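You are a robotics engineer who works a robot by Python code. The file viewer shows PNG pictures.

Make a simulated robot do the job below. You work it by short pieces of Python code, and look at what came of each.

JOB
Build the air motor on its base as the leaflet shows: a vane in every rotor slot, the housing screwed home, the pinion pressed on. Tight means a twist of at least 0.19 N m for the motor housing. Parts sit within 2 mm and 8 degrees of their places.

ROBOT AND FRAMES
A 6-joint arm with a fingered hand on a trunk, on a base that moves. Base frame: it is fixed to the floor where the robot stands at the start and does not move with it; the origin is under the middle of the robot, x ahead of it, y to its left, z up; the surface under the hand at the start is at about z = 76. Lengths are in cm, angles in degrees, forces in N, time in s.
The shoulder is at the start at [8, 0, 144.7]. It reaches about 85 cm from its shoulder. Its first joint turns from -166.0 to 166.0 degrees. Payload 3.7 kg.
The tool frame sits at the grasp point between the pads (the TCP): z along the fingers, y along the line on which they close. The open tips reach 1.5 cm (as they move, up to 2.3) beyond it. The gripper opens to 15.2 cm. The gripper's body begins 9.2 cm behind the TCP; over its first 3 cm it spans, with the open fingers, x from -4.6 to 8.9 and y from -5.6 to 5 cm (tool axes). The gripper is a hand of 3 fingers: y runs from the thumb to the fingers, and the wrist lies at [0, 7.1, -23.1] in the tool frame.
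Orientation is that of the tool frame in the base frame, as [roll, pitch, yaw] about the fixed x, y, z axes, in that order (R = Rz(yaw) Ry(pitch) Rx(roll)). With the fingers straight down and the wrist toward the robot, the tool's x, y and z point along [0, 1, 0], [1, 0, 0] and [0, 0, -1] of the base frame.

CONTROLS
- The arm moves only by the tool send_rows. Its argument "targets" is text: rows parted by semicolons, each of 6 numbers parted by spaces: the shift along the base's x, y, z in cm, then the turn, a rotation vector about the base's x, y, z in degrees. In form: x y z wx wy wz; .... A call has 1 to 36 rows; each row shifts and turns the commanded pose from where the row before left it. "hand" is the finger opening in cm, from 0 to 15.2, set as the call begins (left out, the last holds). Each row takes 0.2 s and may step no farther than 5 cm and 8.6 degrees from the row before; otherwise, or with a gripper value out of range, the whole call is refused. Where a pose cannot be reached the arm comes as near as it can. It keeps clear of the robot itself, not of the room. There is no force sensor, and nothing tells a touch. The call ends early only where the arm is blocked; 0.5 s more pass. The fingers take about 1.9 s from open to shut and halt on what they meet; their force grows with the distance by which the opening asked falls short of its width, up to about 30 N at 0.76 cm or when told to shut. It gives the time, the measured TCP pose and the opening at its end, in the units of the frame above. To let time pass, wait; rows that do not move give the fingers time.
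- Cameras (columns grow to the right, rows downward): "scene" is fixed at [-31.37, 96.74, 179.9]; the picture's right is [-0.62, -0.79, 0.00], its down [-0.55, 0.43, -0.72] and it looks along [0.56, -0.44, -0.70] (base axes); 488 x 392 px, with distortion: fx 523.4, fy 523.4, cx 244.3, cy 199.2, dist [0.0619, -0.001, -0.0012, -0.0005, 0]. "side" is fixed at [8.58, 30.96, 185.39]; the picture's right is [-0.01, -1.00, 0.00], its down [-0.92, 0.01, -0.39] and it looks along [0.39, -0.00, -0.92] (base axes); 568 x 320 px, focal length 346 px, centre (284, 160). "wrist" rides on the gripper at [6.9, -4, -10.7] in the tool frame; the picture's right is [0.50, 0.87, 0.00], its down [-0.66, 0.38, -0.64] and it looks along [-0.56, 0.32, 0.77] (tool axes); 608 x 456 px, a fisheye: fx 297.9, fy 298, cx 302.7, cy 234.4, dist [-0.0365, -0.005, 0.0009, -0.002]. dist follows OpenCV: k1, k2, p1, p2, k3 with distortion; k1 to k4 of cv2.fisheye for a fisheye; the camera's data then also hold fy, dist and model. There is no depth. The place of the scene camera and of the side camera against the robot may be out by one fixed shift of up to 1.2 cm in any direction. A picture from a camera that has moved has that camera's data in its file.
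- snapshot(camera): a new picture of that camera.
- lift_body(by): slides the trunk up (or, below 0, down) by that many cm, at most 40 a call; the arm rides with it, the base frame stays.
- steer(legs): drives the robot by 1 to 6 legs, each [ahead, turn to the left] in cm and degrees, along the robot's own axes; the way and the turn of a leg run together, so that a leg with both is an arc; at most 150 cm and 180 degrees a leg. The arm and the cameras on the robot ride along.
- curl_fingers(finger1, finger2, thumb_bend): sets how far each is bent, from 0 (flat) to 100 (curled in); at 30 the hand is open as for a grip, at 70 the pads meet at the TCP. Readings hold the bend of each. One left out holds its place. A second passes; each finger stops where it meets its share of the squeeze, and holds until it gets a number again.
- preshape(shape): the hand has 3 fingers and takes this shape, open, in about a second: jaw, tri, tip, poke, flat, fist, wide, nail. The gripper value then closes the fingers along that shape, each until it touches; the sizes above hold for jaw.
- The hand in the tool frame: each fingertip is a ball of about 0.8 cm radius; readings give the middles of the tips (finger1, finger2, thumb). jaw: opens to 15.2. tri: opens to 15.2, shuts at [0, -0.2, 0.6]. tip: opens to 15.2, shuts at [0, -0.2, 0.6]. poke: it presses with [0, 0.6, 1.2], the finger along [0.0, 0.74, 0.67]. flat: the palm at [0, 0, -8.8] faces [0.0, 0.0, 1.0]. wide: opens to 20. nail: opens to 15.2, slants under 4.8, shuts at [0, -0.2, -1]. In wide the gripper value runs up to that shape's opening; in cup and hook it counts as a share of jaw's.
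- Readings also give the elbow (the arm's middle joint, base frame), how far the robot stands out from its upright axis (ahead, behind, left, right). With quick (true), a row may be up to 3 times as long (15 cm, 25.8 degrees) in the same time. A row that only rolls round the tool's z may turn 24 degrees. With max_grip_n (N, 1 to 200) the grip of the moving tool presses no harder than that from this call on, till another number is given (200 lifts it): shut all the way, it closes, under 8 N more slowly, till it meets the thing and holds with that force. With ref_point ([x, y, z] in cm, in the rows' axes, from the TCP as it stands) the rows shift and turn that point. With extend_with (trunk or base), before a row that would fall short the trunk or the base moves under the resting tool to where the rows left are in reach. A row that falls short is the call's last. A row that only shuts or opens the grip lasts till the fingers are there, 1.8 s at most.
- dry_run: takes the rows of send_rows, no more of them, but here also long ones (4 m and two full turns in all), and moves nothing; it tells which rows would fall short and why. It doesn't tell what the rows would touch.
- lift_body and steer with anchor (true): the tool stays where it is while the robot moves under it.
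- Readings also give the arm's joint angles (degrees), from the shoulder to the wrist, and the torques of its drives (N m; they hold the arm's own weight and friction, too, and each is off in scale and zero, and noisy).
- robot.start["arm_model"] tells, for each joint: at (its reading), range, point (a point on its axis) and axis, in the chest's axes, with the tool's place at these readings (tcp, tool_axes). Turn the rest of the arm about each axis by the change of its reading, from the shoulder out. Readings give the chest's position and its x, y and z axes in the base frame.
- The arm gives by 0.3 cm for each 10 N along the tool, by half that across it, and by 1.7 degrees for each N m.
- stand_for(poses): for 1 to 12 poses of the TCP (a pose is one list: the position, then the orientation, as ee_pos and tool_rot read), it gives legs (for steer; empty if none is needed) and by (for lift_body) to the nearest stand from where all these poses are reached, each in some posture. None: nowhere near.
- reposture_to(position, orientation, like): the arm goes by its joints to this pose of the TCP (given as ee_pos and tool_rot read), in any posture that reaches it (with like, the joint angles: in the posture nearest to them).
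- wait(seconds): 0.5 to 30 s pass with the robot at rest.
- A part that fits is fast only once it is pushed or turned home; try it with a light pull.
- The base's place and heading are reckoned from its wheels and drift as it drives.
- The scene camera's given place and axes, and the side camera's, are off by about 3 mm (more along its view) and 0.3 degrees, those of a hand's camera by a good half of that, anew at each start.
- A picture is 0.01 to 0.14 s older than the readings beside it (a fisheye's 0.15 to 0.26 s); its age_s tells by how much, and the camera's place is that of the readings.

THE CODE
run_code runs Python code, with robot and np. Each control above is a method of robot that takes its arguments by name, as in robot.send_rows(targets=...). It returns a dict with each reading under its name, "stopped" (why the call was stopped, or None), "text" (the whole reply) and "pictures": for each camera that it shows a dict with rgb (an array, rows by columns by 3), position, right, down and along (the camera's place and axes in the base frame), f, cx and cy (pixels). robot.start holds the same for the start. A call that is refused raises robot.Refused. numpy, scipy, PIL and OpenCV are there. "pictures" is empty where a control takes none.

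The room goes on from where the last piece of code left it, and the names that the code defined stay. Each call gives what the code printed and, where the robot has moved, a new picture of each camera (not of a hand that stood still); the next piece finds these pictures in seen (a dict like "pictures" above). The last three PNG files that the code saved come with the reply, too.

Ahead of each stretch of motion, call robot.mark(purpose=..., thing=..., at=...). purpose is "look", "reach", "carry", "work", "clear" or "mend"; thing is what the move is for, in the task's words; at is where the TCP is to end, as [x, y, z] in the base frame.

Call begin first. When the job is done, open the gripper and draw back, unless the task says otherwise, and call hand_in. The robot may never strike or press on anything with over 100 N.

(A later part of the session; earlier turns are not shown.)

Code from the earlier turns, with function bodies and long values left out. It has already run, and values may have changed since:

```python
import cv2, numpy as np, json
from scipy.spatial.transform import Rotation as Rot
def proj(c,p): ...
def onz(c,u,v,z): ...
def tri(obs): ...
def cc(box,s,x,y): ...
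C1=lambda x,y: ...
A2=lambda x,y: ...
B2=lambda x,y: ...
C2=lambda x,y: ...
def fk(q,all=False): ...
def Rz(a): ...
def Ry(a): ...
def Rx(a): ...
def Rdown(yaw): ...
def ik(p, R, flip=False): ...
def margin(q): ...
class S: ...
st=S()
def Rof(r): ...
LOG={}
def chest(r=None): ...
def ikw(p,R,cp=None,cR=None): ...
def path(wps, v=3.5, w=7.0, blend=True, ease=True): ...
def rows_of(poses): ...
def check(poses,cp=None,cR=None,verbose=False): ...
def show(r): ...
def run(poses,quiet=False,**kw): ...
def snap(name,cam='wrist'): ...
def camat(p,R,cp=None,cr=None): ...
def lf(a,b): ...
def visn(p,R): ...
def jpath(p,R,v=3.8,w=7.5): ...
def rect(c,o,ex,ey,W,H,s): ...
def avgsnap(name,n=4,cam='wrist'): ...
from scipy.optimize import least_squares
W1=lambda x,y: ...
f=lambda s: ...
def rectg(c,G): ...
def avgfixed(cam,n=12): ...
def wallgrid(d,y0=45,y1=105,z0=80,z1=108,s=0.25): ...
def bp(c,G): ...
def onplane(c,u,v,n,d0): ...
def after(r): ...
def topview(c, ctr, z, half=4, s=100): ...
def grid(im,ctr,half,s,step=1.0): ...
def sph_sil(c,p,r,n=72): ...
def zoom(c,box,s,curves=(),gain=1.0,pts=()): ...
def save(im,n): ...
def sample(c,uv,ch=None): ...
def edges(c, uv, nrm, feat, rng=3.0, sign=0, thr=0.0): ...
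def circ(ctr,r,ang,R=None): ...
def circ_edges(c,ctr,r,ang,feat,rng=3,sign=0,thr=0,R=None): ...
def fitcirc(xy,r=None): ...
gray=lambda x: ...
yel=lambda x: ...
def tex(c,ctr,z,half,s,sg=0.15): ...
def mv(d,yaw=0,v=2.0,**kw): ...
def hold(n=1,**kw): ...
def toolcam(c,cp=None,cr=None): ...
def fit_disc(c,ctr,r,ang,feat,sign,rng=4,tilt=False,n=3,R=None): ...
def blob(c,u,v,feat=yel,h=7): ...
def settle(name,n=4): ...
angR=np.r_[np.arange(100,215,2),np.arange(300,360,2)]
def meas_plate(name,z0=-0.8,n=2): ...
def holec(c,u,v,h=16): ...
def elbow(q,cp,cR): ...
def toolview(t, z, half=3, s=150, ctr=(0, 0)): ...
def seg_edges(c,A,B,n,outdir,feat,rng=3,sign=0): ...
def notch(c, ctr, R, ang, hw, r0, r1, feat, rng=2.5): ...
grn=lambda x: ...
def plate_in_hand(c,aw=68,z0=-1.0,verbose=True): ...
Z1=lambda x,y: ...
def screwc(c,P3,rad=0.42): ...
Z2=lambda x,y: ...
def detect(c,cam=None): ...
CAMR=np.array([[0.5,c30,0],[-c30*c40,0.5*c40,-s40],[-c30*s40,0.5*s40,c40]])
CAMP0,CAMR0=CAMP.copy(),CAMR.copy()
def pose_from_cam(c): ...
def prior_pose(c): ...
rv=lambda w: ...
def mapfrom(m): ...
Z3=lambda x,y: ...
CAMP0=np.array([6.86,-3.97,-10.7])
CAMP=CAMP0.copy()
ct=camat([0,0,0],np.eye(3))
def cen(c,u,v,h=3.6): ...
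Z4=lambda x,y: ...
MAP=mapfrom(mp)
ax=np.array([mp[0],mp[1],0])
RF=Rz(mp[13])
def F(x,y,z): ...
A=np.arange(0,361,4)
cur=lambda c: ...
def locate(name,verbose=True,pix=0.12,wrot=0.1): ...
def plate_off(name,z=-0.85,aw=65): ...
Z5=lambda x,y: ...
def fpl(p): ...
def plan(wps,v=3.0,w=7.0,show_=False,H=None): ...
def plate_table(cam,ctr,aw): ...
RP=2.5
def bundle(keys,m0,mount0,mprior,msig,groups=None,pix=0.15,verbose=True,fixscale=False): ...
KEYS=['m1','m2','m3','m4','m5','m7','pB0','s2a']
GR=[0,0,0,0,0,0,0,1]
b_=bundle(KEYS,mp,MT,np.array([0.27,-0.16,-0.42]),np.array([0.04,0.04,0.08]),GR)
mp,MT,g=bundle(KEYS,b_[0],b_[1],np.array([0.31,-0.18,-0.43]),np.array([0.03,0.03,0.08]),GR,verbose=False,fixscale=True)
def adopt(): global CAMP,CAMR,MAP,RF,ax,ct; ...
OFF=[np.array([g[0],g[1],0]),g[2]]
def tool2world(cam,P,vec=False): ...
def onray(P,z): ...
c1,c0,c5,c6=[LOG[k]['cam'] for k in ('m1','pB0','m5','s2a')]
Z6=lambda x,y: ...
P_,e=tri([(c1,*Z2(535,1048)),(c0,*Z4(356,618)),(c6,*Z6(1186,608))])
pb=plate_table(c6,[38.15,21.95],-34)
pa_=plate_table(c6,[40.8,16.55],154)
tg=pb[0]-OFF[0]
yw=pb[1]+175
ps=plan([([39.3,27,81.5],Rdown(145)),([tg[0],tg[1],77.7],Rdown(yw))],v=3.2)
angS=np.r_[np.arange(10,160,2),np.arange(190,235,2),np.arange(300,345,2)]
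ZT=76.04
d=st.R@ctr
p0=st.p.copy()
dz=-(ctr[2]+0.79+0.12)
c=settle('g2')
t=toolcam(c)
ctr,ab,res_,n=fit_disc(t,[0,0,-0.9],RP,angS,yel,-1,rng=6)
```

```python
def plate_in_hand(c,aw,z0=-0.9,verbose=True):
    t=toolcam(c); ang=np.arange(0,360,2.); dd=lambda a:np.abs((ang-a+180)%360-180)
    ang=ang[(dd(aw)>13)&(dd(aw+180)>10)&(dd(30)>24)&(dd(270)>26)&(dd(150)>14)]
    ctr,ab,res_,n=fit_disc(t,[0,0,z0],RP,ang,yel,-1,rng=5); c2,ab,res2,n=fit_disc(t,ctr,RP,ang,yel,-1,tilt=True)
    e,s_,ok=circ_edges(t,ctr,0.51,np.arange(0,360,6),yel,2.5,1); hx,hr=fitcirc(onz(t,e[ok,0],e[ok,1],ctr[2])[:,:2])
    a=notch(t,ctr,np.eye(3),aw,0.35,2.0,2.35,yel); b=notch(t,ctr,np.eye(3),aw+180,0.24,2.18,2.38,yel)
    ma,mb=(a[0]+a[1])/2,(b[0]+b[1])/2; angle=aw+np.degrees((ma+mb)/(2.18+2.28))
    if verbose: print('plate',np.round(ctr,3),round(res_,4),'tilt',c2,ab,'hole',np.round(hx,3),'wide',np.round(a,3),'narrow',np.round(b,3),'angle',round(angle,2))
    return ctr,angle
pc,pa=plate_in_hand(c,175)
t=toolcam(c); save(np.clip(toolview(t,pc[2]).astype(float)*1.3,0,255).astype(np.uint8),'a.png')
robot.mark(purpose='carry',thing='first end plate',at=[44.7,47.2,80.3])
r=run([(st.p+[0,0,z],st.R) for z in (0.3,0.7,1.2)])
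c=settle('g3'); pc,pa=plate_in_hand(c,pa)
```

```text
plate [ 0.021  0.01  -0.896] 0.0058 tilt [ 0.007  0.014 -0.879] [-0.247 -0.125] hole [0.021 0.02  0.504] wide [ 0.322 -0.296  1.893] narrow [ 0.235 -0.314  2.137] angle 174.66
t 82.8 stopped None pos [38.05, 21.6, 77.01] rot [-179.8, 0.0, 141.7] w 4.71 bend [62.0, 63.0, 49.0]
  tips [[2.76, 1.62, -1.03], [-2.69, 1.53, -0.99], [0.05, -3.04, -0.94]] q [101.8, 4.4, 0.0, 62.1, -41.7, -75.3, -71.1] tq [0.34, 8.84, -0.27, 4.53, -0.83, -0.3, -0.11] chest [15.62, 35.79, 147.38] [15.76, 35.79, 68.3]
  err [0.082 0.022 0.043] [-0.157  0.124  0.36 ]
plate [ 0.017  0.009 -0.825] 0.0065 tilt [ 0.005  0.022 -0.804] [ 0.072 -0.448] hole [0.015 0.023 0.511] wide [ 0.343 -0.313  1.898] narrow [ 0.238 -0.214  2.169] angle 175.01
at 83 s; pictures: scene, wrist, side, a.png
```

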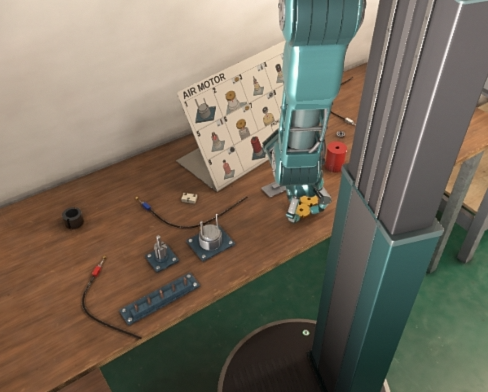

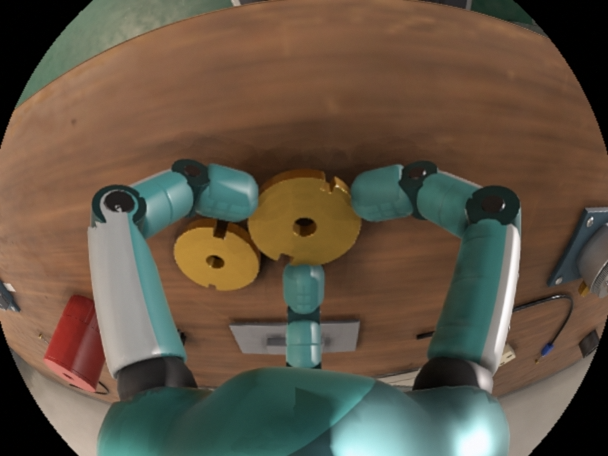

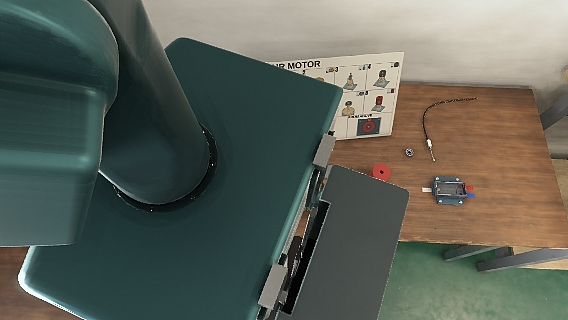

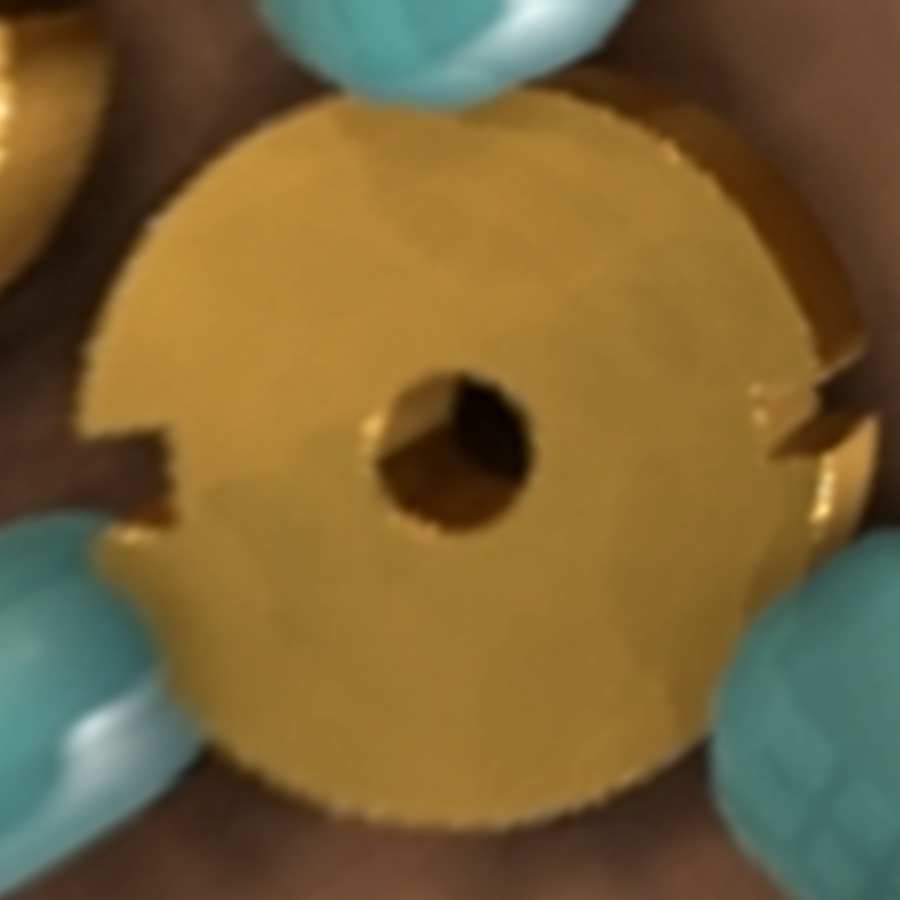

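```python
ps=plan([([38.6,24.5,80.5],Rdown(158)),([40.6,33.5,85.8],Rdown(205)),([42.3,39.5,86.8],Rdown(232)),([44.6,47.16,86.4],Rdown(261.4))],v=2.2,w=6.0)
r=run(ps); c=settle('g4',6); show(st.r)
def plate_off(name,aw,z=None):
    cam=locate(name); pc,pa=plate_in_hand(LOG[name],aw); Pw=tool2world(cam,pc if z is None else onray(pc,z)); dn=tool2world(cam,Rz(pa)@[1,0,0],True)
    off=Pw-ax; da=(np.degrees(np.arctan2(dn[1],dn[0]))-90-mp[13]+180)%360-180; print('  world off',off,'angle off',round(da,2),'if centred',tool2world(cam,onray(pc,CAMP[2]+(pc[2]-CAMP[2])*(CAMP[:2]@CAMP[:2]-np.array([0.015,0.01])@CAMP[:2])/((CAMP[:2]-pc[:2])@CAMP[:2])))-ax); return off,da
off,da=plate_off('g4',175); cam=c['cam']
pins=lambda cam:[proj(cam,circ(F(0,2.22,85.45),0.27,A)),proj(cam,circ(F(0,-2.25,85.45),0.17,A)),proj(cam,np.array([F(0,-2.25,z) for z in (80.6,83,85.45)])),proj(cam,circ(F(0,0,80.6),2.4,A))]
save(zoom(cam,(225,100,385,280),7,pins(cam),gain=1.2),'a.png')
```

```text
rows 22 min margin 22.1 at 21 max joint step 6.6 last q [  53.47   -16.619    0.     105.011  -18.794  -52.301 -149.942]
t 88.2 stopped None pos [44.64, 47.36, 86.62] rot [-180.0, 0.3, -98.5] w 3.72 bend [67.0, 67.0, 52.0]
  tips [[2.22, 1.22, -1.1], [-2.25, 1.26, -1.16], [0.07, -2.63, -1.0]] q [53.1, -16.5, 0.0, 105.2, -18.7, -52.6, -149.8] tq [-0.35, 2.17, -0.36, 5.7, -0.52, 0.66, -0.07] chest [15.63, 35.79, 147.38] [15.76, 35.79, 68.3]
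  err [0.04 0.2  0.22] [ 0.297 -0.045  0.1  ]
t 88.8 stopped None pos [44.69, 47.34, 86.62] rot [-180.0, 0.4, -98.6] w 2.09 bend [71.0, 71.0, 57.0]
  tips [[1.43, 0.91, -0.92], [-1.65, 0.87, -0.99], [-0.02, -1.91, -0.88]] q [53.2, -16.4, 0.0, 105.2, -18.6, -52.6, -149.8] tq [0.11, 2.62, -0.42, 5.49, -0.38, 0.54, -0.1] chest [15.62, 35.8, 147.38] [15.76, 35.79, 68.3]
g4 n 6 rms 0.29 d [-0.094 -0.196 -0.106 -0.024  0.046 -0.034] fit [44.765 47.239 86.488] fit-cmd [0.165 0.079 0.088] sd [0.015 0.016 0.031]
plate [-0.078  0.042 -0.898] 0.0298 tilt [-0.012  0.066 -1.01 ] [3.645 1.992] hole [-0.019 -0.001  0.479] wide [ 0.24  -0.388  1.832] narrow [ 0.137 -0.261  2.241] angle 173.25
  world off [-0.076  0.01  87.386] angle off 1.39 if centred [-0.041 -0.081 87.504]
at 89 s; pictures: scene, wrist, side, a.png
```

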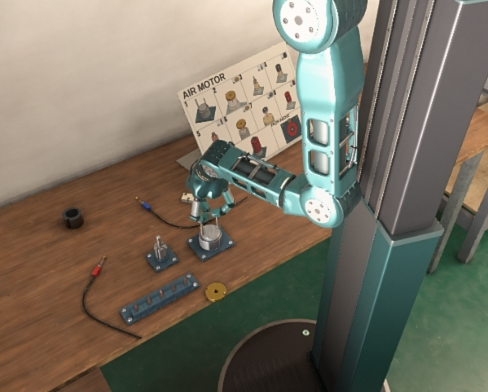

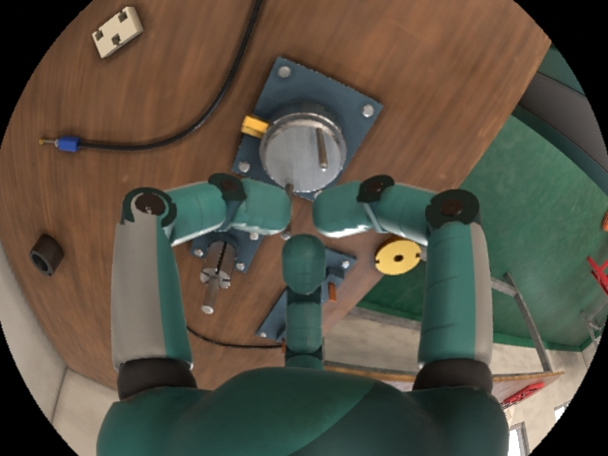

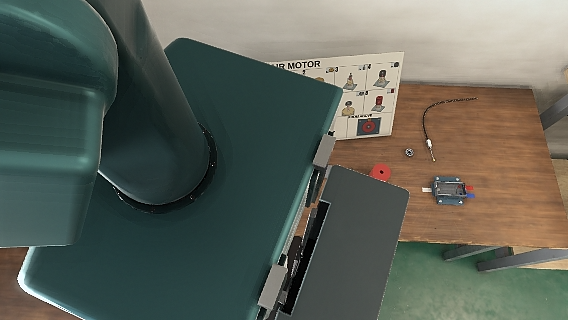

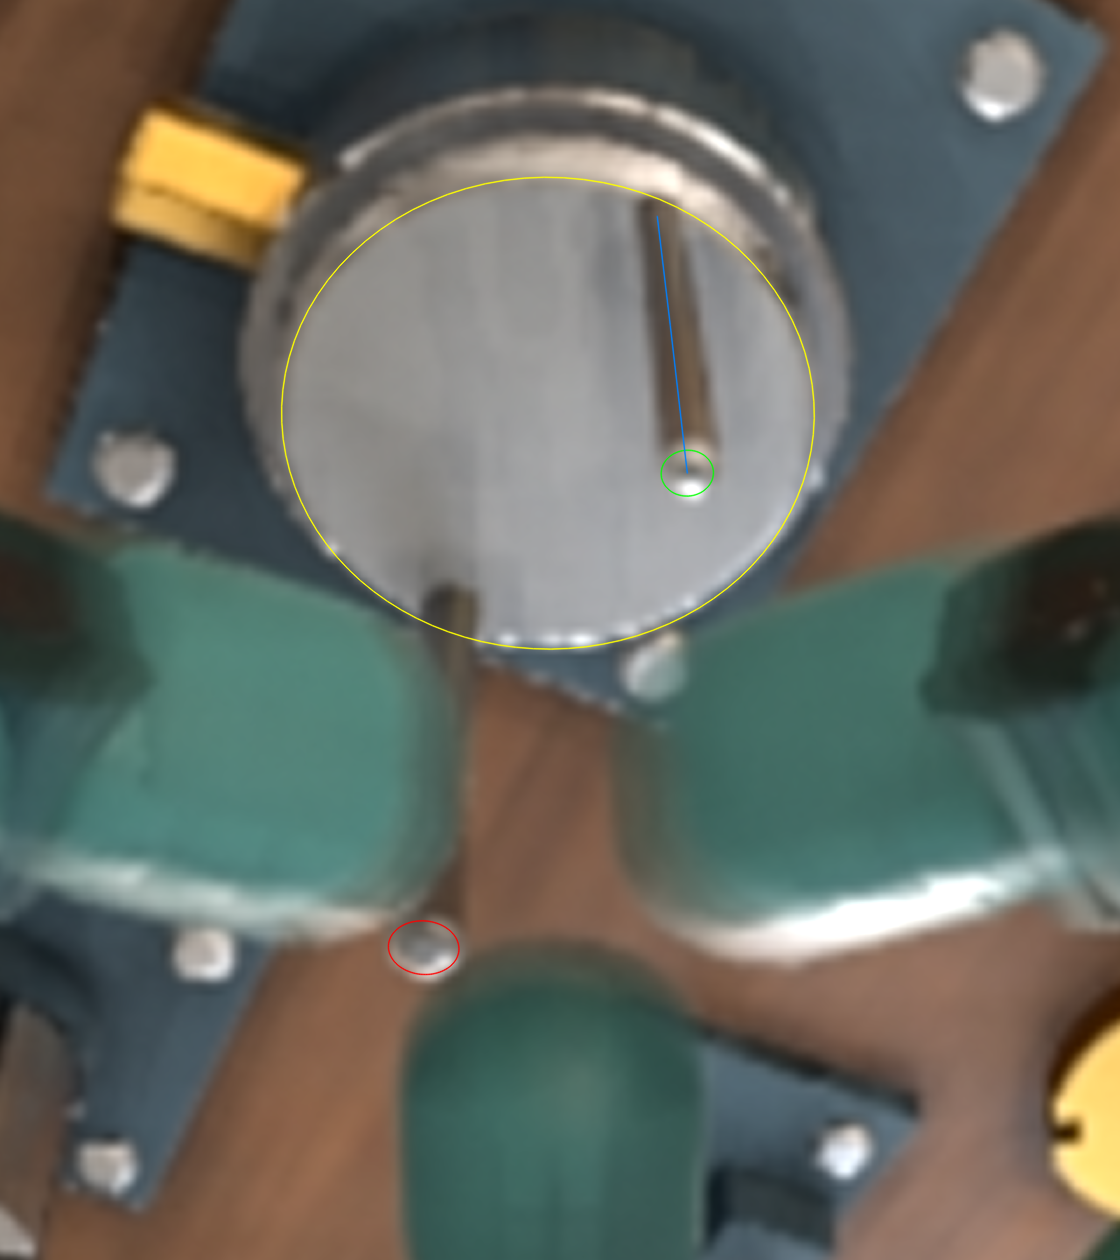

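```python
c=settle('g5',8); show(st.r); cam=locate('g5')
save(zoom(cam,(340,215,450,315),10),'a.png')
save(grid(topview(cam,[33,53],ZT+0.7,6,80),[33,53],6,80),'b.png')
s_=avgfixed('scene',6); save(zoom(s_,(180,260,260,325),12),'c.png')
```

```text
t 89.8 stopped None pos [44.68, 47.34, 86.62] rot [-180.0, 0.4, -98.6] w 0.0 bend [75.0, 74.0, 63.0]
  tips [[0.59, 0.46, -0.74], [-0.71, 0.49, -0.92], [0.01, -0.89, -0.92]] q [53.2, -16.4, 0.0, 105.2, -18.6, -52.6, -149.8] tq [0.22, 2.51, -0.34, 5.45, -0.36, 0.51, -0.12] chest [15.62, 35.8, 147.38] [15.76, 35.79, 68.3]
g5 n 6 rms 0.31 d [-0.112 -0.209 -0.11   0.039 -0.059 -0.032] fit [44.738 47.225 86.483] fit-cmd [0.138 0.065 0.083] sd [0.017 0.017 0.033]
at 90 s; pictures: scene, wrist, side, a.png, b.png, c.png
```

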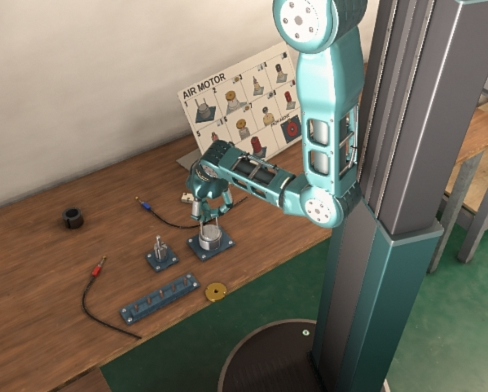

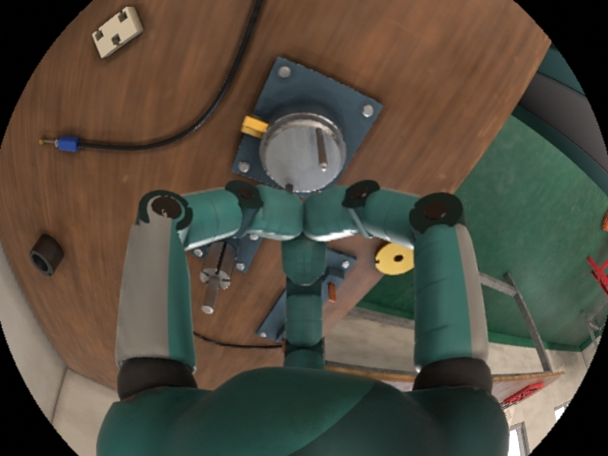

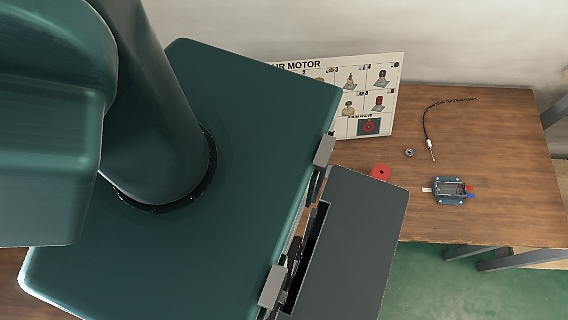

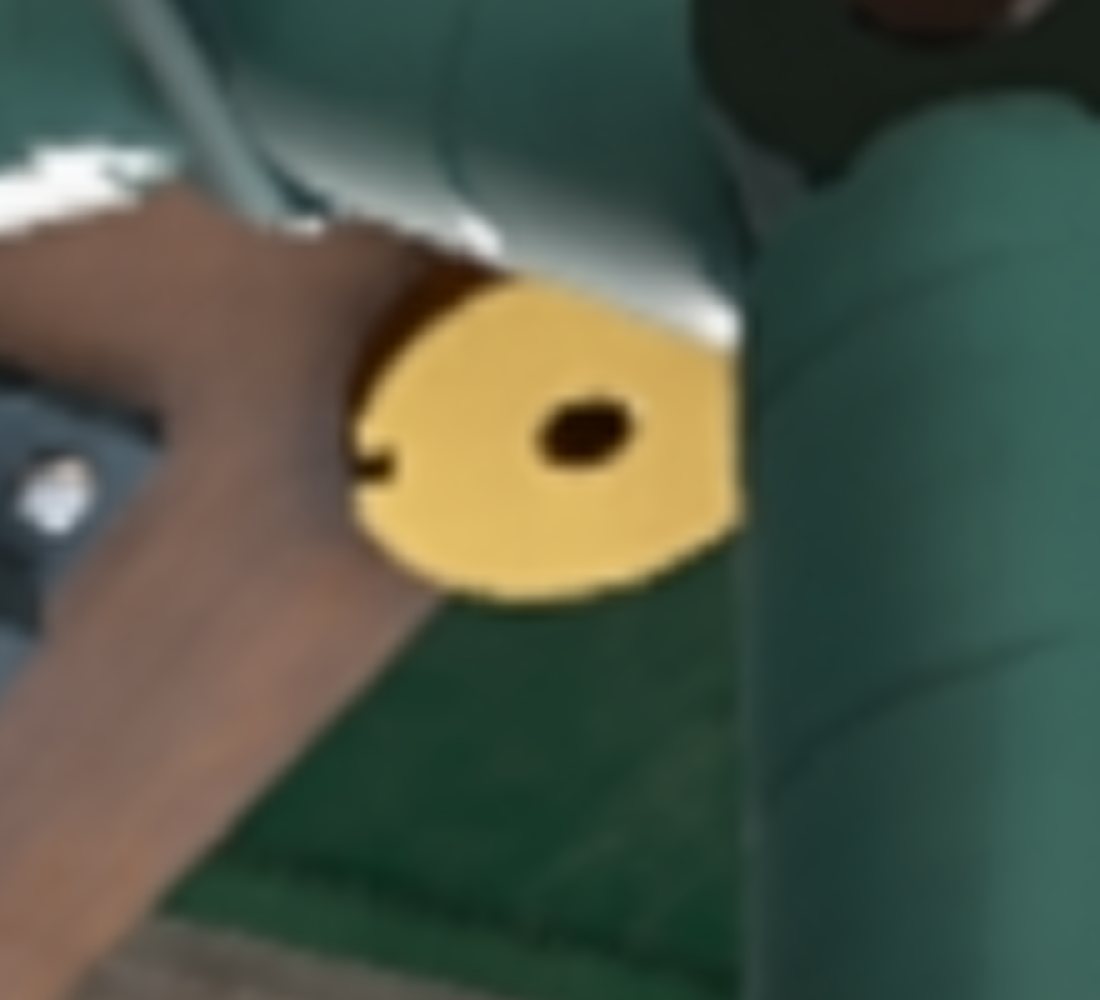

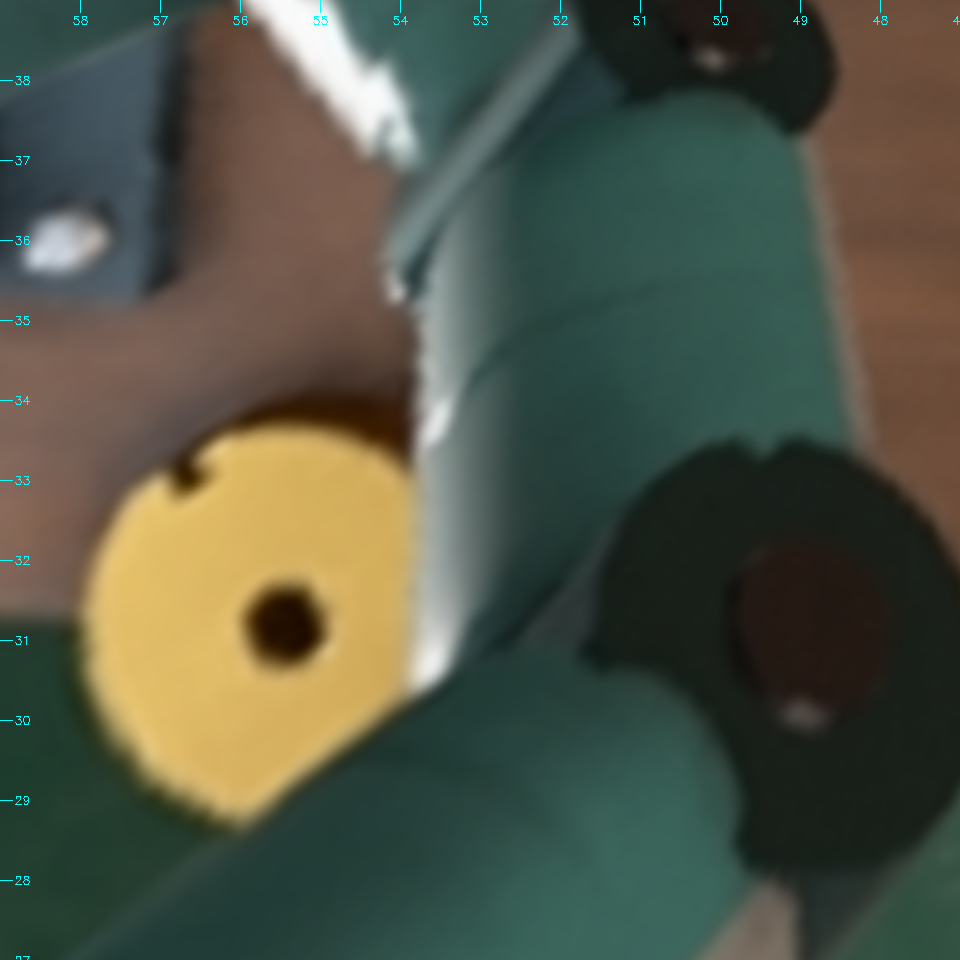

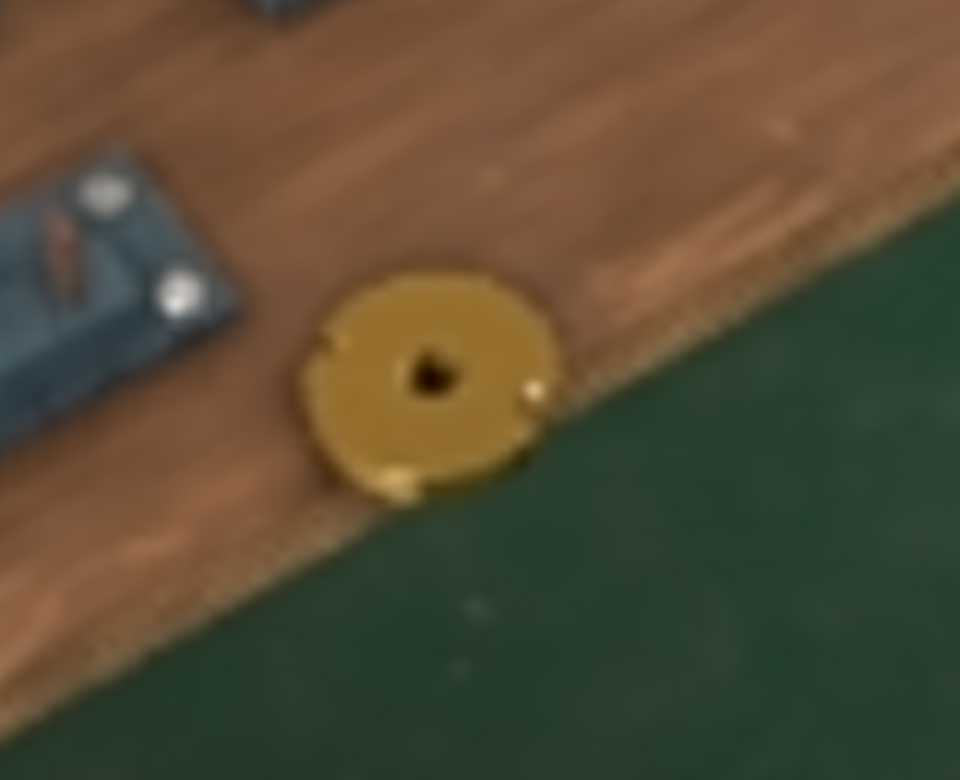

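```python
KEYS+=['g5']; GR+=[1]
mp,MT,g=bundle(KEYS,mp,MT,np.array([0.31,-0.18,-0.43]),np.array([0.03,0.03,0.08]),GR,verbose=True,fixscale=True); adopt(); OFF=[np.array([g[0],g[1],0]),g[2]]
cam=LOG['g5']['cam']; ZT=76.04
e,s_,ok=circ_edges(cam,[31.2,55.45,ZT+0.7],0.5,np.arange(0,360,10),grn,3,1); hx,_=fitcirc(onz(cam,e[ok,0],e[ok,1],ZT+0.7)[:,:2]); print(hx)
print('edge',onz(cam,*cc((340,215),10,np.array([440,250,160]),np.array([605,812,905])),ZT), onz(cam,[548,512],[50,113],ZT))
tg=np.r_[hx[:2],78.3]-OFF[0]
robot.mark(purpose='mend',thing='first end plate',at=[round(tg[0],1),round(tg[1],1),76.5])
ps=plan([([37,52,85.5],Rdown(264)),([32.2,54.9,81],Rdown(266.5)),(tg,Rdown(266.5))],v=2.8)
txt=robot.dry_run(targets=rows_of(ps))['text']; print(txt)
if 'every row' in txt:
    r=run(ps,hand=5.6); c=settle('e1',6); show(st.r); t=toolcam(c)
    ang=np.r_[np.arange(70,220,2),np.arange(300,360,2)]
    ctr,ab,res_,n=fit_disc(t,[0,0,1.55],RP,ang,yel,-1,rng=8); print(ctr,res_,n,st.R@ctr)
    save(zoom(t,(190,130,420,310),5,[proj(t,circ(ctr,RP,np.arange(0,361,3)))]+[proj(t,sph_sil(t,x,0.8)) for x in c['tips']],1.1),'a.png')
```

```text
m1 d [ 0.039 -0.104 -0.062  0.015 -0.028 -0.053] rms 0.17 9
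m2 d [ 0.026  0.077  0.003 -0.05   0.024  0.034] rms 0.08 7
m3 d [-0.078 -0.059  0.022 -0.058 -0.009 -0.023] rms 0.08 7
m4 d [ 0.046  0.012 -0.     0.017 -0.017  0.03 ] rms 0.09 7
m5 d [ 0.019  0.013 -0.007 -0.013 -0.027  0.063] rms 0.1 6
m7 d [ 0.032  0.015  0.069 -0.026 -0.02   0.02 ] rms 0.14 7
pB0 d [-0.138  0.027  0.025 -0.019  0.117 -0.181] rms 0.14 9
s2a d [ 0.037  0.072  0.018 -0.026  0.027  0.009] rms 0.08 5
g5 d [-0.036 -0.072 -0.075 -0.017 -0.025 -0.012] rms 0.3 6
cost 67.4 map [44.804 47.344  3.3    4.1   48.027 60.13   2.303  2.306 37.93  66.702  1.504  8.586 76.751 -3.233 -3.254 -3.225] 
mount [ 0.287 -0.096 -0.376  0.055 -0.233  0.108] +- [0.048 0.039 0.062 0.062 0.076 0.148] 
groups [0.095 0.024 0.03 ]
[31.145 55.483  0.492]
edge [[30.645 58.913 76.04 ]
 [30.816 62.937 76.04 ]
 [30.928 64.983 76.04 ]] [[28.829 28.808 76.04 ]
 [29.262 36.998 76.04 ]]
rows 9 min margin 24.7 at 0 max joint step 8.4 last q [  1.335 -21.446   0.     89.595 -43.838 -60.964 -89.953]
would fall short: row 4, 5, 6, 7, 8, 9 (row 4: the arm would meet the robot's body; short by 1.3 cm and 0.0 degrees; another posture of the arm reaches the last pose; with extend_with the robot looks for a place from which the rows are in reach)
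fingertips at the last pose, as now bent (base frame): [[30.7, 55.0, 79.1], [30.8, 56.3, 79.2], [32.0, 55.5, 79.2]]
at 90 s; pictures: scene, wrist, side
```

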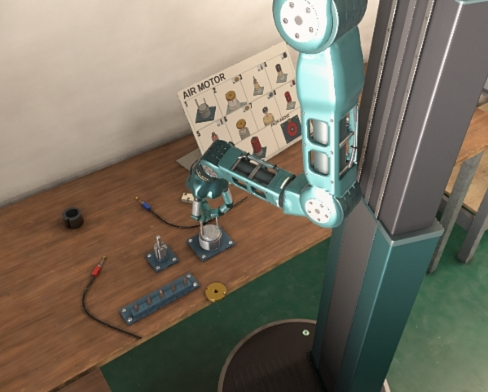

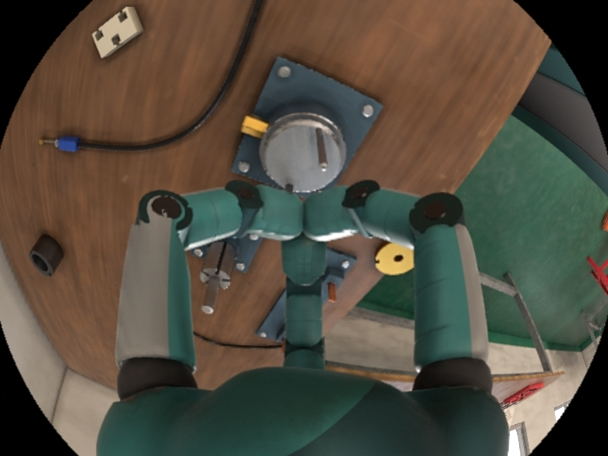

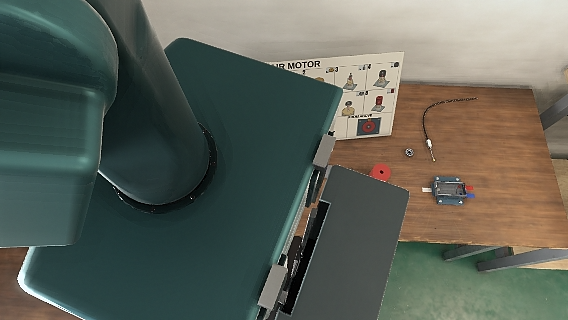

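```python
print(ikw([44.7,47.3,85.8],Rdown(25)),ikw([44.7,47.3,80],Rdown(25)),ikw([49.7,19,77],Rdown(20)))
ps=plan([([38.5,50.5,85.5],Rdown(236)),([33.2,53.8,80.6],Rdown(188)),(tg,Rdown(153))],v=2.8)
txt=robot.dry_run(targets=rows_of(ps))['text']; print(txt)
if 'every row' in txt and check(ps)>1:
    r=run(ps,hand=5.6); c=settle('e1',6); show(st.r); t=toolcam(c)
    ang=np.r_[np.arange(55,105,2),np.arange(132,225,2),np.arange(315,370,2)]
    ctr,ab,res_,n=fit_disc(t,[0,0,1.55],RP,ang,yel,-1,rng=8); print(ctr,res_,n,st.R@ctr)
    save(zoom(t,(190,130,420,310),5,[proj(t,circ(ctr,RP,np.arange(0,361,3)))]+[proj(t,sph_sil(t,x,0.8)) for x in c['tips']],1.1),'a.png')
```

```text
[  72.797   -0.595    0.      88.674   35.767 -106.943   65.328] [ 72.797   2.369   0.     72.096  34.192 -95.77   57.38 ] None
rows 17 min margin 4.7 at 15 max joint step 14.7 last q [  18.443   -4.829    0.      76.063   -9.015 -110.251  -13.339]
every row is in reach
fingertips at the last pose, as now bent (base frame): [[30.8, 56.2, 79.1], [31.9, 55.6, 79.2], [30.7, 54.8, 79.2]]
t 93.8 stopped None pos [31.16, 55.51, 78.44] rot [-179.9, -0.1, 153.1] w 5.53 bend [58.0, 58.0, 45.0]
  tips [[3.2, 1.82, -0.55], [-3.08, 1.82, -0.52], [0.01, -3.6, -0.49]] q [18.5, -4.4, 0.0, 75.9, -9.1, -110.6, -13.5] tq [0.31, 5.39, -0.36, 3.96, -0.03, -0.56, -0.16] chest [15.6, 35.78, 147.38] [15.76, 35.79, 68.3]
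  err [0.11  0.051 0.14 ] [-0.044  0.134  0.1  ]
t 94.3 stopped None pos [31.17, 55.53, 78.44] rot [-179.9, -0.1, 153.1] w 5.53 bend [58.0, 58.0, 45.0]
  tips [[3.2, 1.82, -0.55], [-3.08, 1.82, -0.52], [0.01, -3.6, -0.49]] q [18.5, -4.4, 0.0, 75.9, -9.1, -110.6, -13.6] tq [-0.07, 4.62, -0.26, 4.17, -0.19, -0.69, -0.14] chest [15.61, 35.8, 147.38] [15.76, 35.79, 68.3]
[ 0.136 -0.079  1.712] 0.006161734171513666 80 [-0.157 -0.008 -1.712]
at 94 s; pictures: scene, wrist, side, a.png
```

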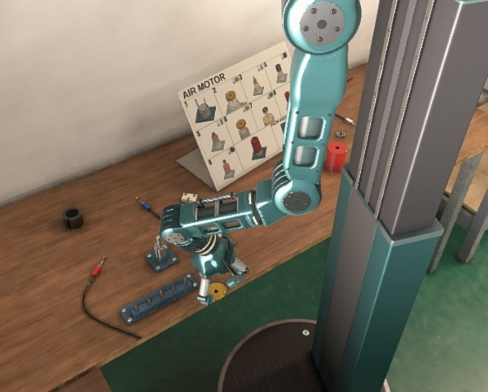

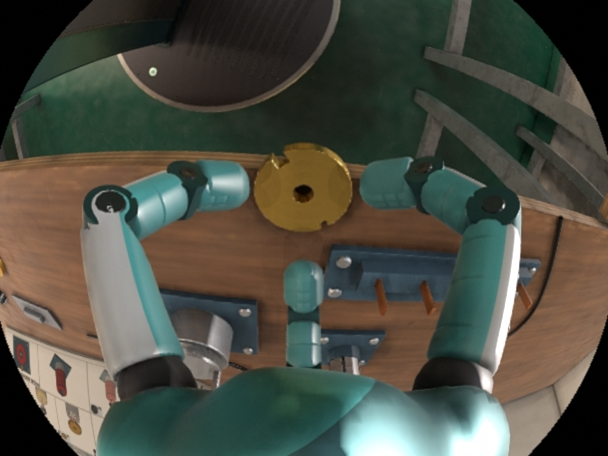

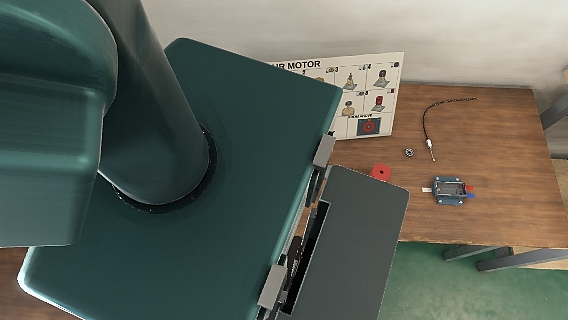

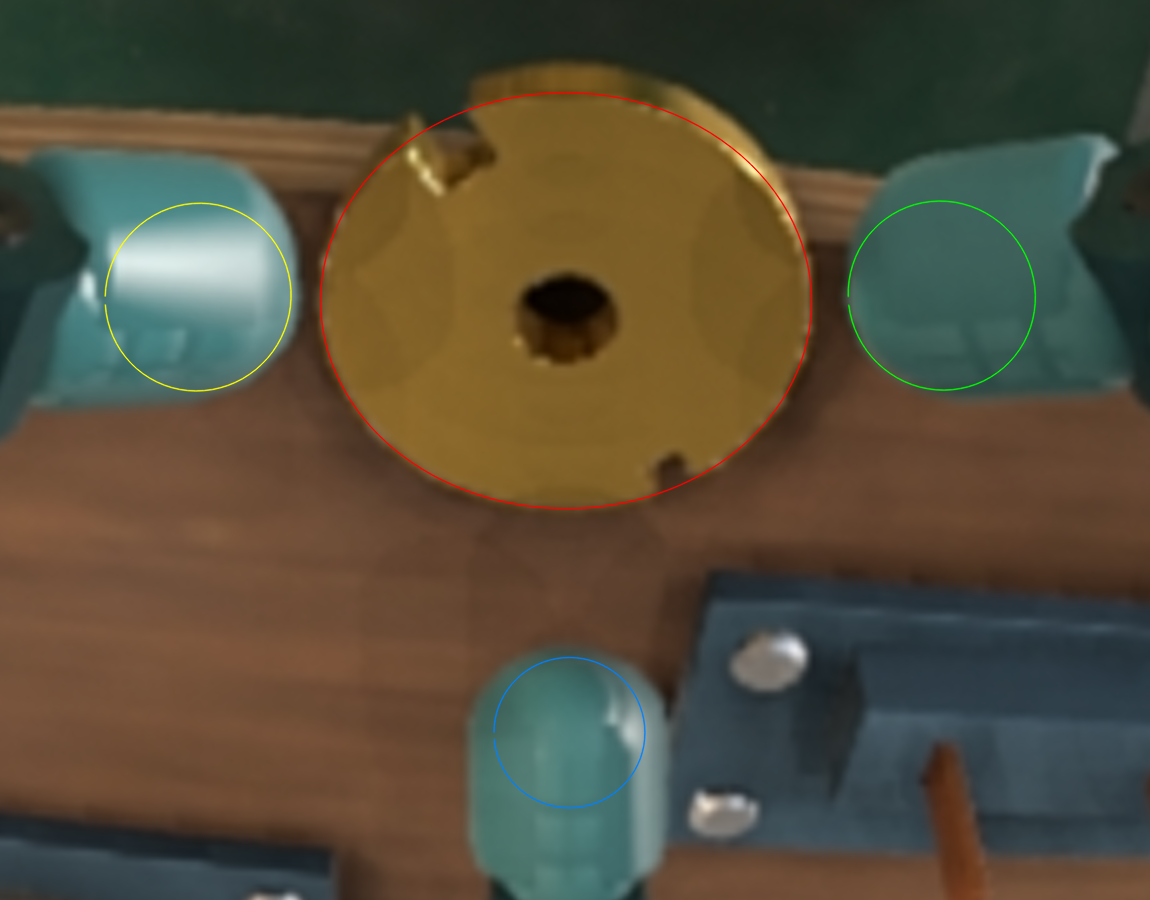

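```python
d=st.R@ctr; p0=st.p.copy(); dz=-(ctr[2]+0.7-0.28-0.05); d[2]=0
r=run([(p0+d+[0,0,dz*f_],st.R) for f_ in (0.25,0.55,0.82,1.0)])
c=settle('e2',2); t=toolcam(c); ctr,ab,res_,n=fit_disc(t,[0,0,-0.35],RP,ang,yel,-1,rng=6); print(ctr,res_,n)
if -0.5<ctr[2]<-0.2 and res_<0.02:
    p0=st.p.copy()
    r=run([(p0+[a,b,0],st.R) for a,b in ((0.25,0),(0.7,-0.1),(1.3,-0.4),(1.9,-0.9),(2.5,-1.6),(2.95,-2.3),(3.15,-2.7))])
    c=settle('e3',2); t=toolcam(c); ctr,ab,res_,n=fit_disc(t,[0.2,0.1,-0.35],RP,ang,yel,-1,rng=7); print(ctr,res_,n,st.R@ctr)
```

```text
t 95.4 stopped None pos [30.9, 55.44, 76.36] rot [180.0, 0.0, 153.1] w 5.53 bend [58.0, 58.0, 45.0]
  tips [[3.2, 1.82, -0.55], [-3.11, 1.76, -0.57], [0.01, -3.6, -0.49]] q [18.0, -2.8, 0.0, 68.9, -8.6, -105.2, -12.2] tq [-0.58, 1.99, -0.33, 3.34, 0.02, -0.69, -0.18] chest [15.61, 35.77, 147.39] [15.76, 35.79, 68.3]
  err [ 0.007 -0.011  0.142] [-0.   0.   0.1]
[-0.067  0.042 -0.366] 0.007835951293519106 80
STOPPED clock: 97.9
ee_pos: [32.35, 53.0, 76.37]
tool_rot: [-179.8, -2.2, 149.7]
gripper_width: 5.65
shape: nail
bend: [57.0, 59.0, 48.0]
fingertips: [[3.25, 1.82, -0.46], [-2.99, 1.84, -0.49], [0.02, -3.0, -0.68]]
joint angles: [26.2, -3.7, 0.0, 70.4, -10.3, -105.8, -17.8]
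joint torques: [-0.27, 3.38, -0.44, 3.66, -0.37, 0.33, -0.01]
elbow: [19.67, 44.18, 112.99]
joints allow a turn about the tool's z of: [190.0, -110.0]
trunk travel left (down, up): [-83.5, 0.5]
robot x, y, heading: [15.75, 35.78, 68.2]
stands out: [35.4, 26.8, 30.4, 30.4]
chest position: [16.07, 35.39, 147.49]
chest axes: [[0.3728, 0.9279, 0.001], [-0.9279, 0.3728, 0.0042], [0.0035, -0.0025, 1.0]]
stopped in row 7: the arm was blocked; the commanded pose is now the measured one
t 97.9 stopped stopped in row 7: the arm was blocked; the commanded pose is now the measured one pos [32.35, 53.0, 76.37] rot [-179.8, -2.2, 149.7] w 5.65 bend [57.0, 59.0, 48.0]
  tips [[3.25, 1.82, -0.46], [-2.99, 1.84, -0.49], [0.02, -3.0, -0.68]] q [26.2, -3.7, 0.0, 70.4, -10.3, -105.8, -17.8] tq [-0.27, 3.38, -0.44, 3.66, -0.37, 0.33, -0.01] chest [16.07, 35.39, 147.49] [15.75, 35.78, 68.2]
  err [0. 0. 0.] [0. 0. 0.]
[-0.167  0.513 -0.061] 0.012412164134788961 78 [0.405 0.358 0.052]
at 98 s; pictures: scene, wrist, side
```

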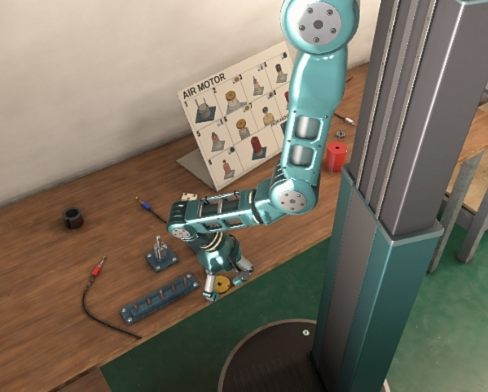

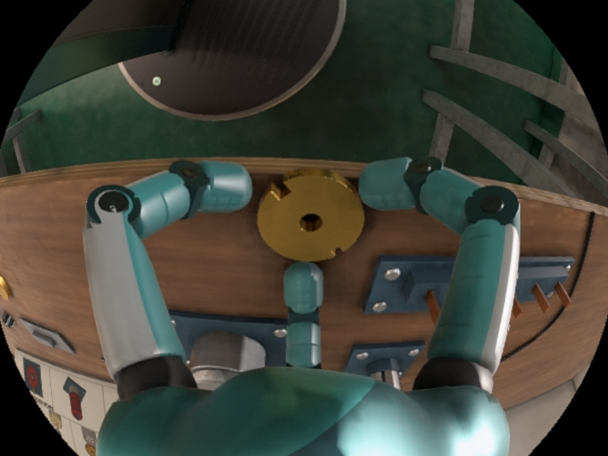

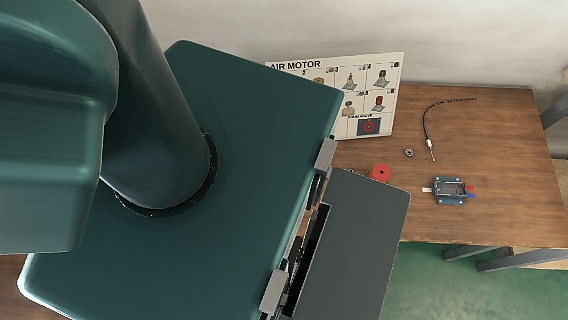

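```python
show(st.r)
p0=st.p.copy()
r=run(path([(p0+[0.1,0.1,0.7],Rz(1.5)@Rot.from_rotvec(0.6*Rot.from_matrix(Rdown(150)@st.R.T).as_rotvec()).as_matrix()@st.R),(p0+[0.4,0.35,1.2],Rdown(153))],v=0.6,w=3))
c=settle('e4',6); show(st.r); cam=locate('e4',wrot=0.15); t=toolcam(c)
ctr,ab,res_,n=fit_disc(t,onz(t,303,205,0.9),RP,ang,yel,-1,rng=8); print(ctr,res_,n,st.R@ctr,tool2world(cam,ctr))
save(zoom(t,(190,130,420,310),5,[proj(t,circ(ctr,RP,np.arange(0,361,3)))]+[proj(t,sph_sil(t,x,0.8)) for x in c['tips']],1.1),'a.png')
```

```text
t 98.4 stopped None pos [32.09, 53.29, 76.75] rot [-179.7, -1.7, 150.3] w 5.56 bend [58.0, 57.0, 45.0]
  tips [[3.06, 1.81, -0.38], [-3.2, 1.9, -0.43], [0.01, -3.55, -0.48]] q [25.9, -3.8, 0.0, 70.6, -10.6, -105.8, -17.9] tq [-0.5, 3.67, -0.4, 3.26, 0.05, 0.42, -0.16] chest [15.68, 35.5, 147.42] [15.76, 35.79, 68.3]
t 99.5 stopped None pos [32.24, 53.56, 77.53] rot [-179.4, -0.2, 153.9] w 5.72 bend [58.0, 57.0, 44.0]
  tips [[3.06, 1.81, -0.38], [-3.31, 1.9, -0.37], [0.01, -3.55, -0.48]] q [23.1, -4.5, 0.0, 73.6, -12.7, -107.7, -18.5] tq [0.04, 4.71, -0.3, 4.38, -0.38, -0.74, -0.17] chest [15.57, 35.67, 147.43] [15.76, 35.79, 68.3]
  err [-0.51  0.21 -0.04] [-0.447  0.447  0.901]
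t 100.0 stopped None pos [32.25, 53.56, 77.54] rot [-179.4, -0.1, 153.9] w 5.68 bend [58.0, 57.0, 44.0]
  tips [[3.06, 1.81, -0.38], [-3.23, 1.87, -0.38], [0.01, -3.55, -0.48]] q [23.2, -4.5, 0.0, 73.6, -12.6, -107.7, -18.6] tq [0.34, 4.95, -0.35, 4.04, -0.22, -0.65, -0.1] chest [15.58, 35.67, 147.43] [15.76, 35.79, 68.3]
e4 n 3 rms 0.08 d [ 0.066 -0.093 -0.033 -0.013  0.12  -0.15 ] fit [32.491 53.57  77.504] fit-cmd [-0.259  0.22  -0.066] sd [0.022 0.02  0.031]
[ 0.068 -0.003  0.83 ] 0.005327036997437862 81 [-0.062  0.029 -0.83 ] [32.422 53.591 76.675]
at 100 s; pictures: scene, wrist, side, a.png
```

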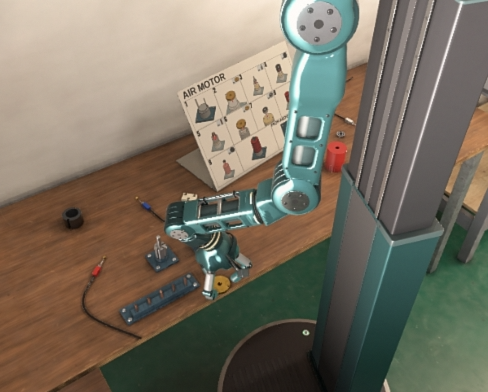

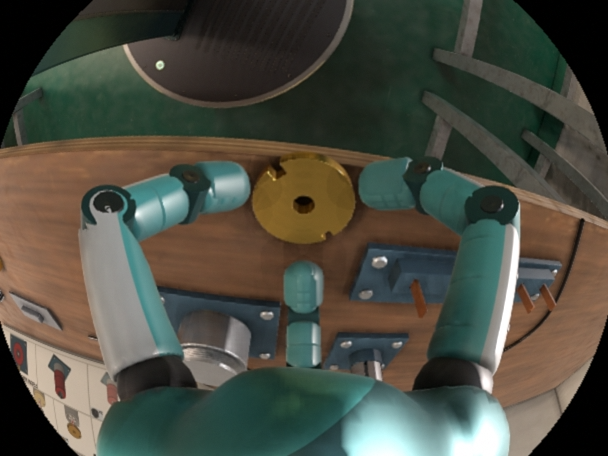

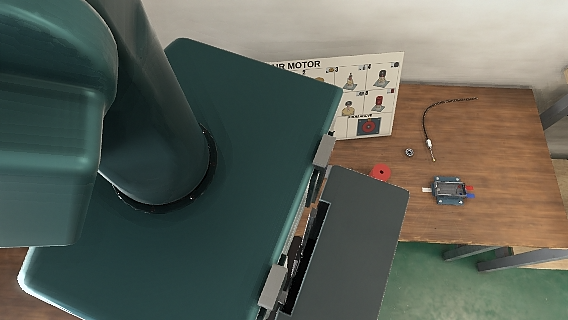

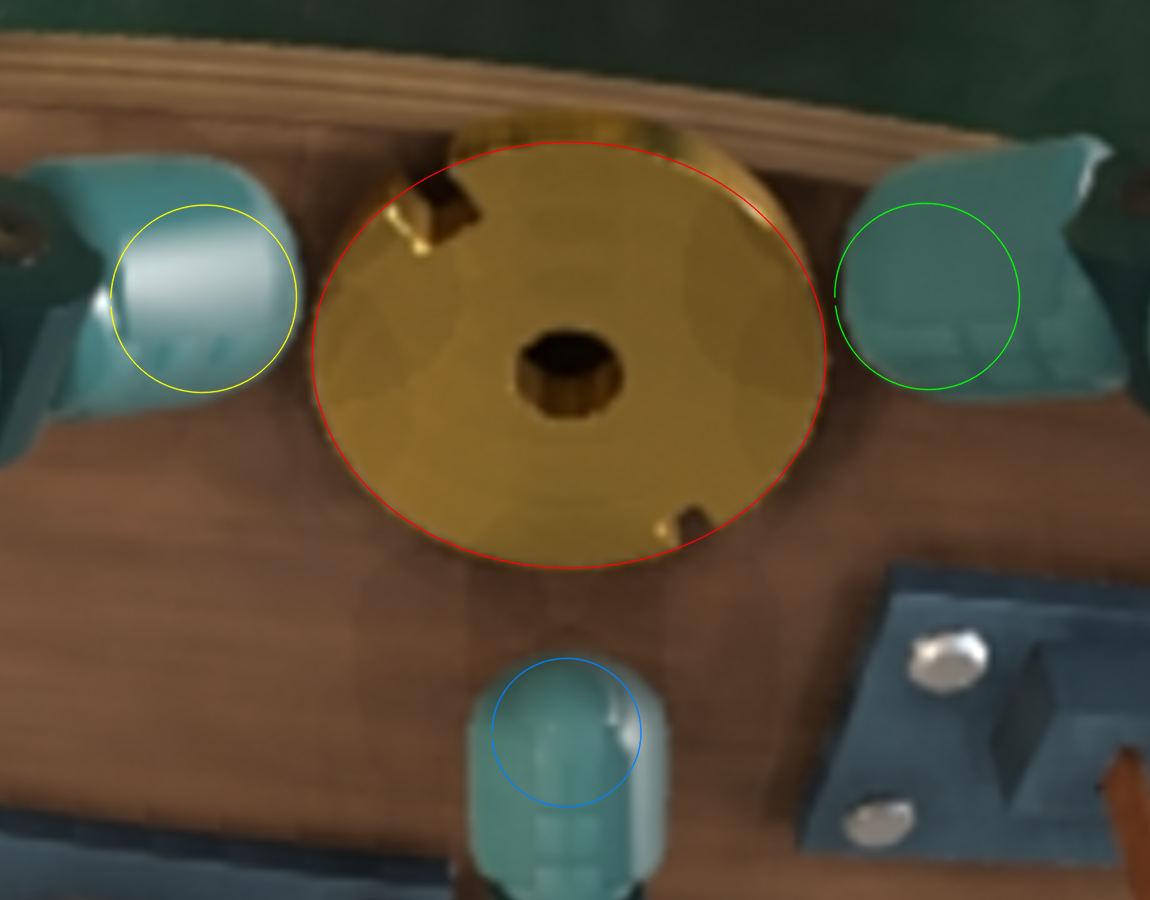

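```python
def resync():
    c=snap('_tmp'); st.p,st.R=prior_pose(c)
resync(); print(st.p,Rot.from_matrix(st.R).as_euler('xyz',degrees=True))
d=st.R@ctr; d[2]=0; p0=st.p.copy(); dz=-(ctr[2]+0.79+0.13); R1=Rdown(153.5)
robot.mark(purpose='reach',thing='first end plate',at=list(np.round(p0+d+[0,0,dz],1)))
r=run([(p0+d+[0,0,-0.1],R1),(p0+d+[0,0,-0.2],R1)],hand=5.05)
r=run([(p0+d+[0,0,dz*f_],R1) for f_ in (0.4,0.7,0.9,1.0)])
c=settle('e5',2); show(st.r); t=toolcam(c); ctr,ab,res_,n=fit_disc(t,[0,0,-0.8],RP,ang,yel,-1,rng=6); print(ctr,res_,n)
```

```text
[32.33  53.64  77.537] [-179.449   -0.099  153.893]
t 100.9 stopped None pos [32.2, 53.55, 77.3] rot [-179.9, 0.0, 153.3] w 5.18 bend [61.0, 61.0, 47.0]
  tips [[2.9, 1.65, -0.76], [-2.76, 1.56, -0.8], [-0.09, -3.31, -0.69]] q [23.2, -4.7, 0.0, 73.6, -12.2, -107.1, -17.9] tq [0.17, 4.78, -0.27, 3.89, -0.26, -0.67, -0.17] chest [15.61, 35.69, 147.43] [15.76, 35.79, 68.3]
  err [-0.062 -0.111 -0.037] [-0.089  0.045 -0.2  ]
t 102.4 stopped None pos [32.29, 53.73, 75.89] rot [-179.9, 0.0, 153.3] w 4.96 bend [61.0, 61.0, 47.0]
  tips [[2.92, 1.61, -0.91], [-2.86, 1.75, -0.96], [-0.06, -3.28, -0.9]] q [23.1, -3.1, 0.0, 68.2, -12.0, -103.5, -17.1] tq [0.39, 2.99, -0.24, 2.83, 0.12, 0.45, -0.11] chest [15.67, 35.67, 147.4] [15.76, 35.79, 68.3]
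  err [0.028 0.069 0.103] [-0.089  0.045 -0.2  ]
t 102.9 stopped None pos [32.3, 53.73, 75.94] rot [180.0, 0.0, 153.3] w 5.0 bend [61.0, 61.0, 48.0]
  tips [[2.88, 1.72, -0.81], [-2.91, 1.68, -0.85], [0.06, -3.33, -0.75]] q [23.2, -3.2, 0.0, 68.5, -12.0, -103.6, -17.1] tq [-0.03, 2.64, -0.37, 2.82, 0.1, 0.41, -0.12] chest [15.65, 35.65, 147.39] [15.76, 35.79, 68.3]
[-0.013  0.011 -0.708] 0.009281284887310726 82
at 103 s; pictures: scene, wrist, side
```

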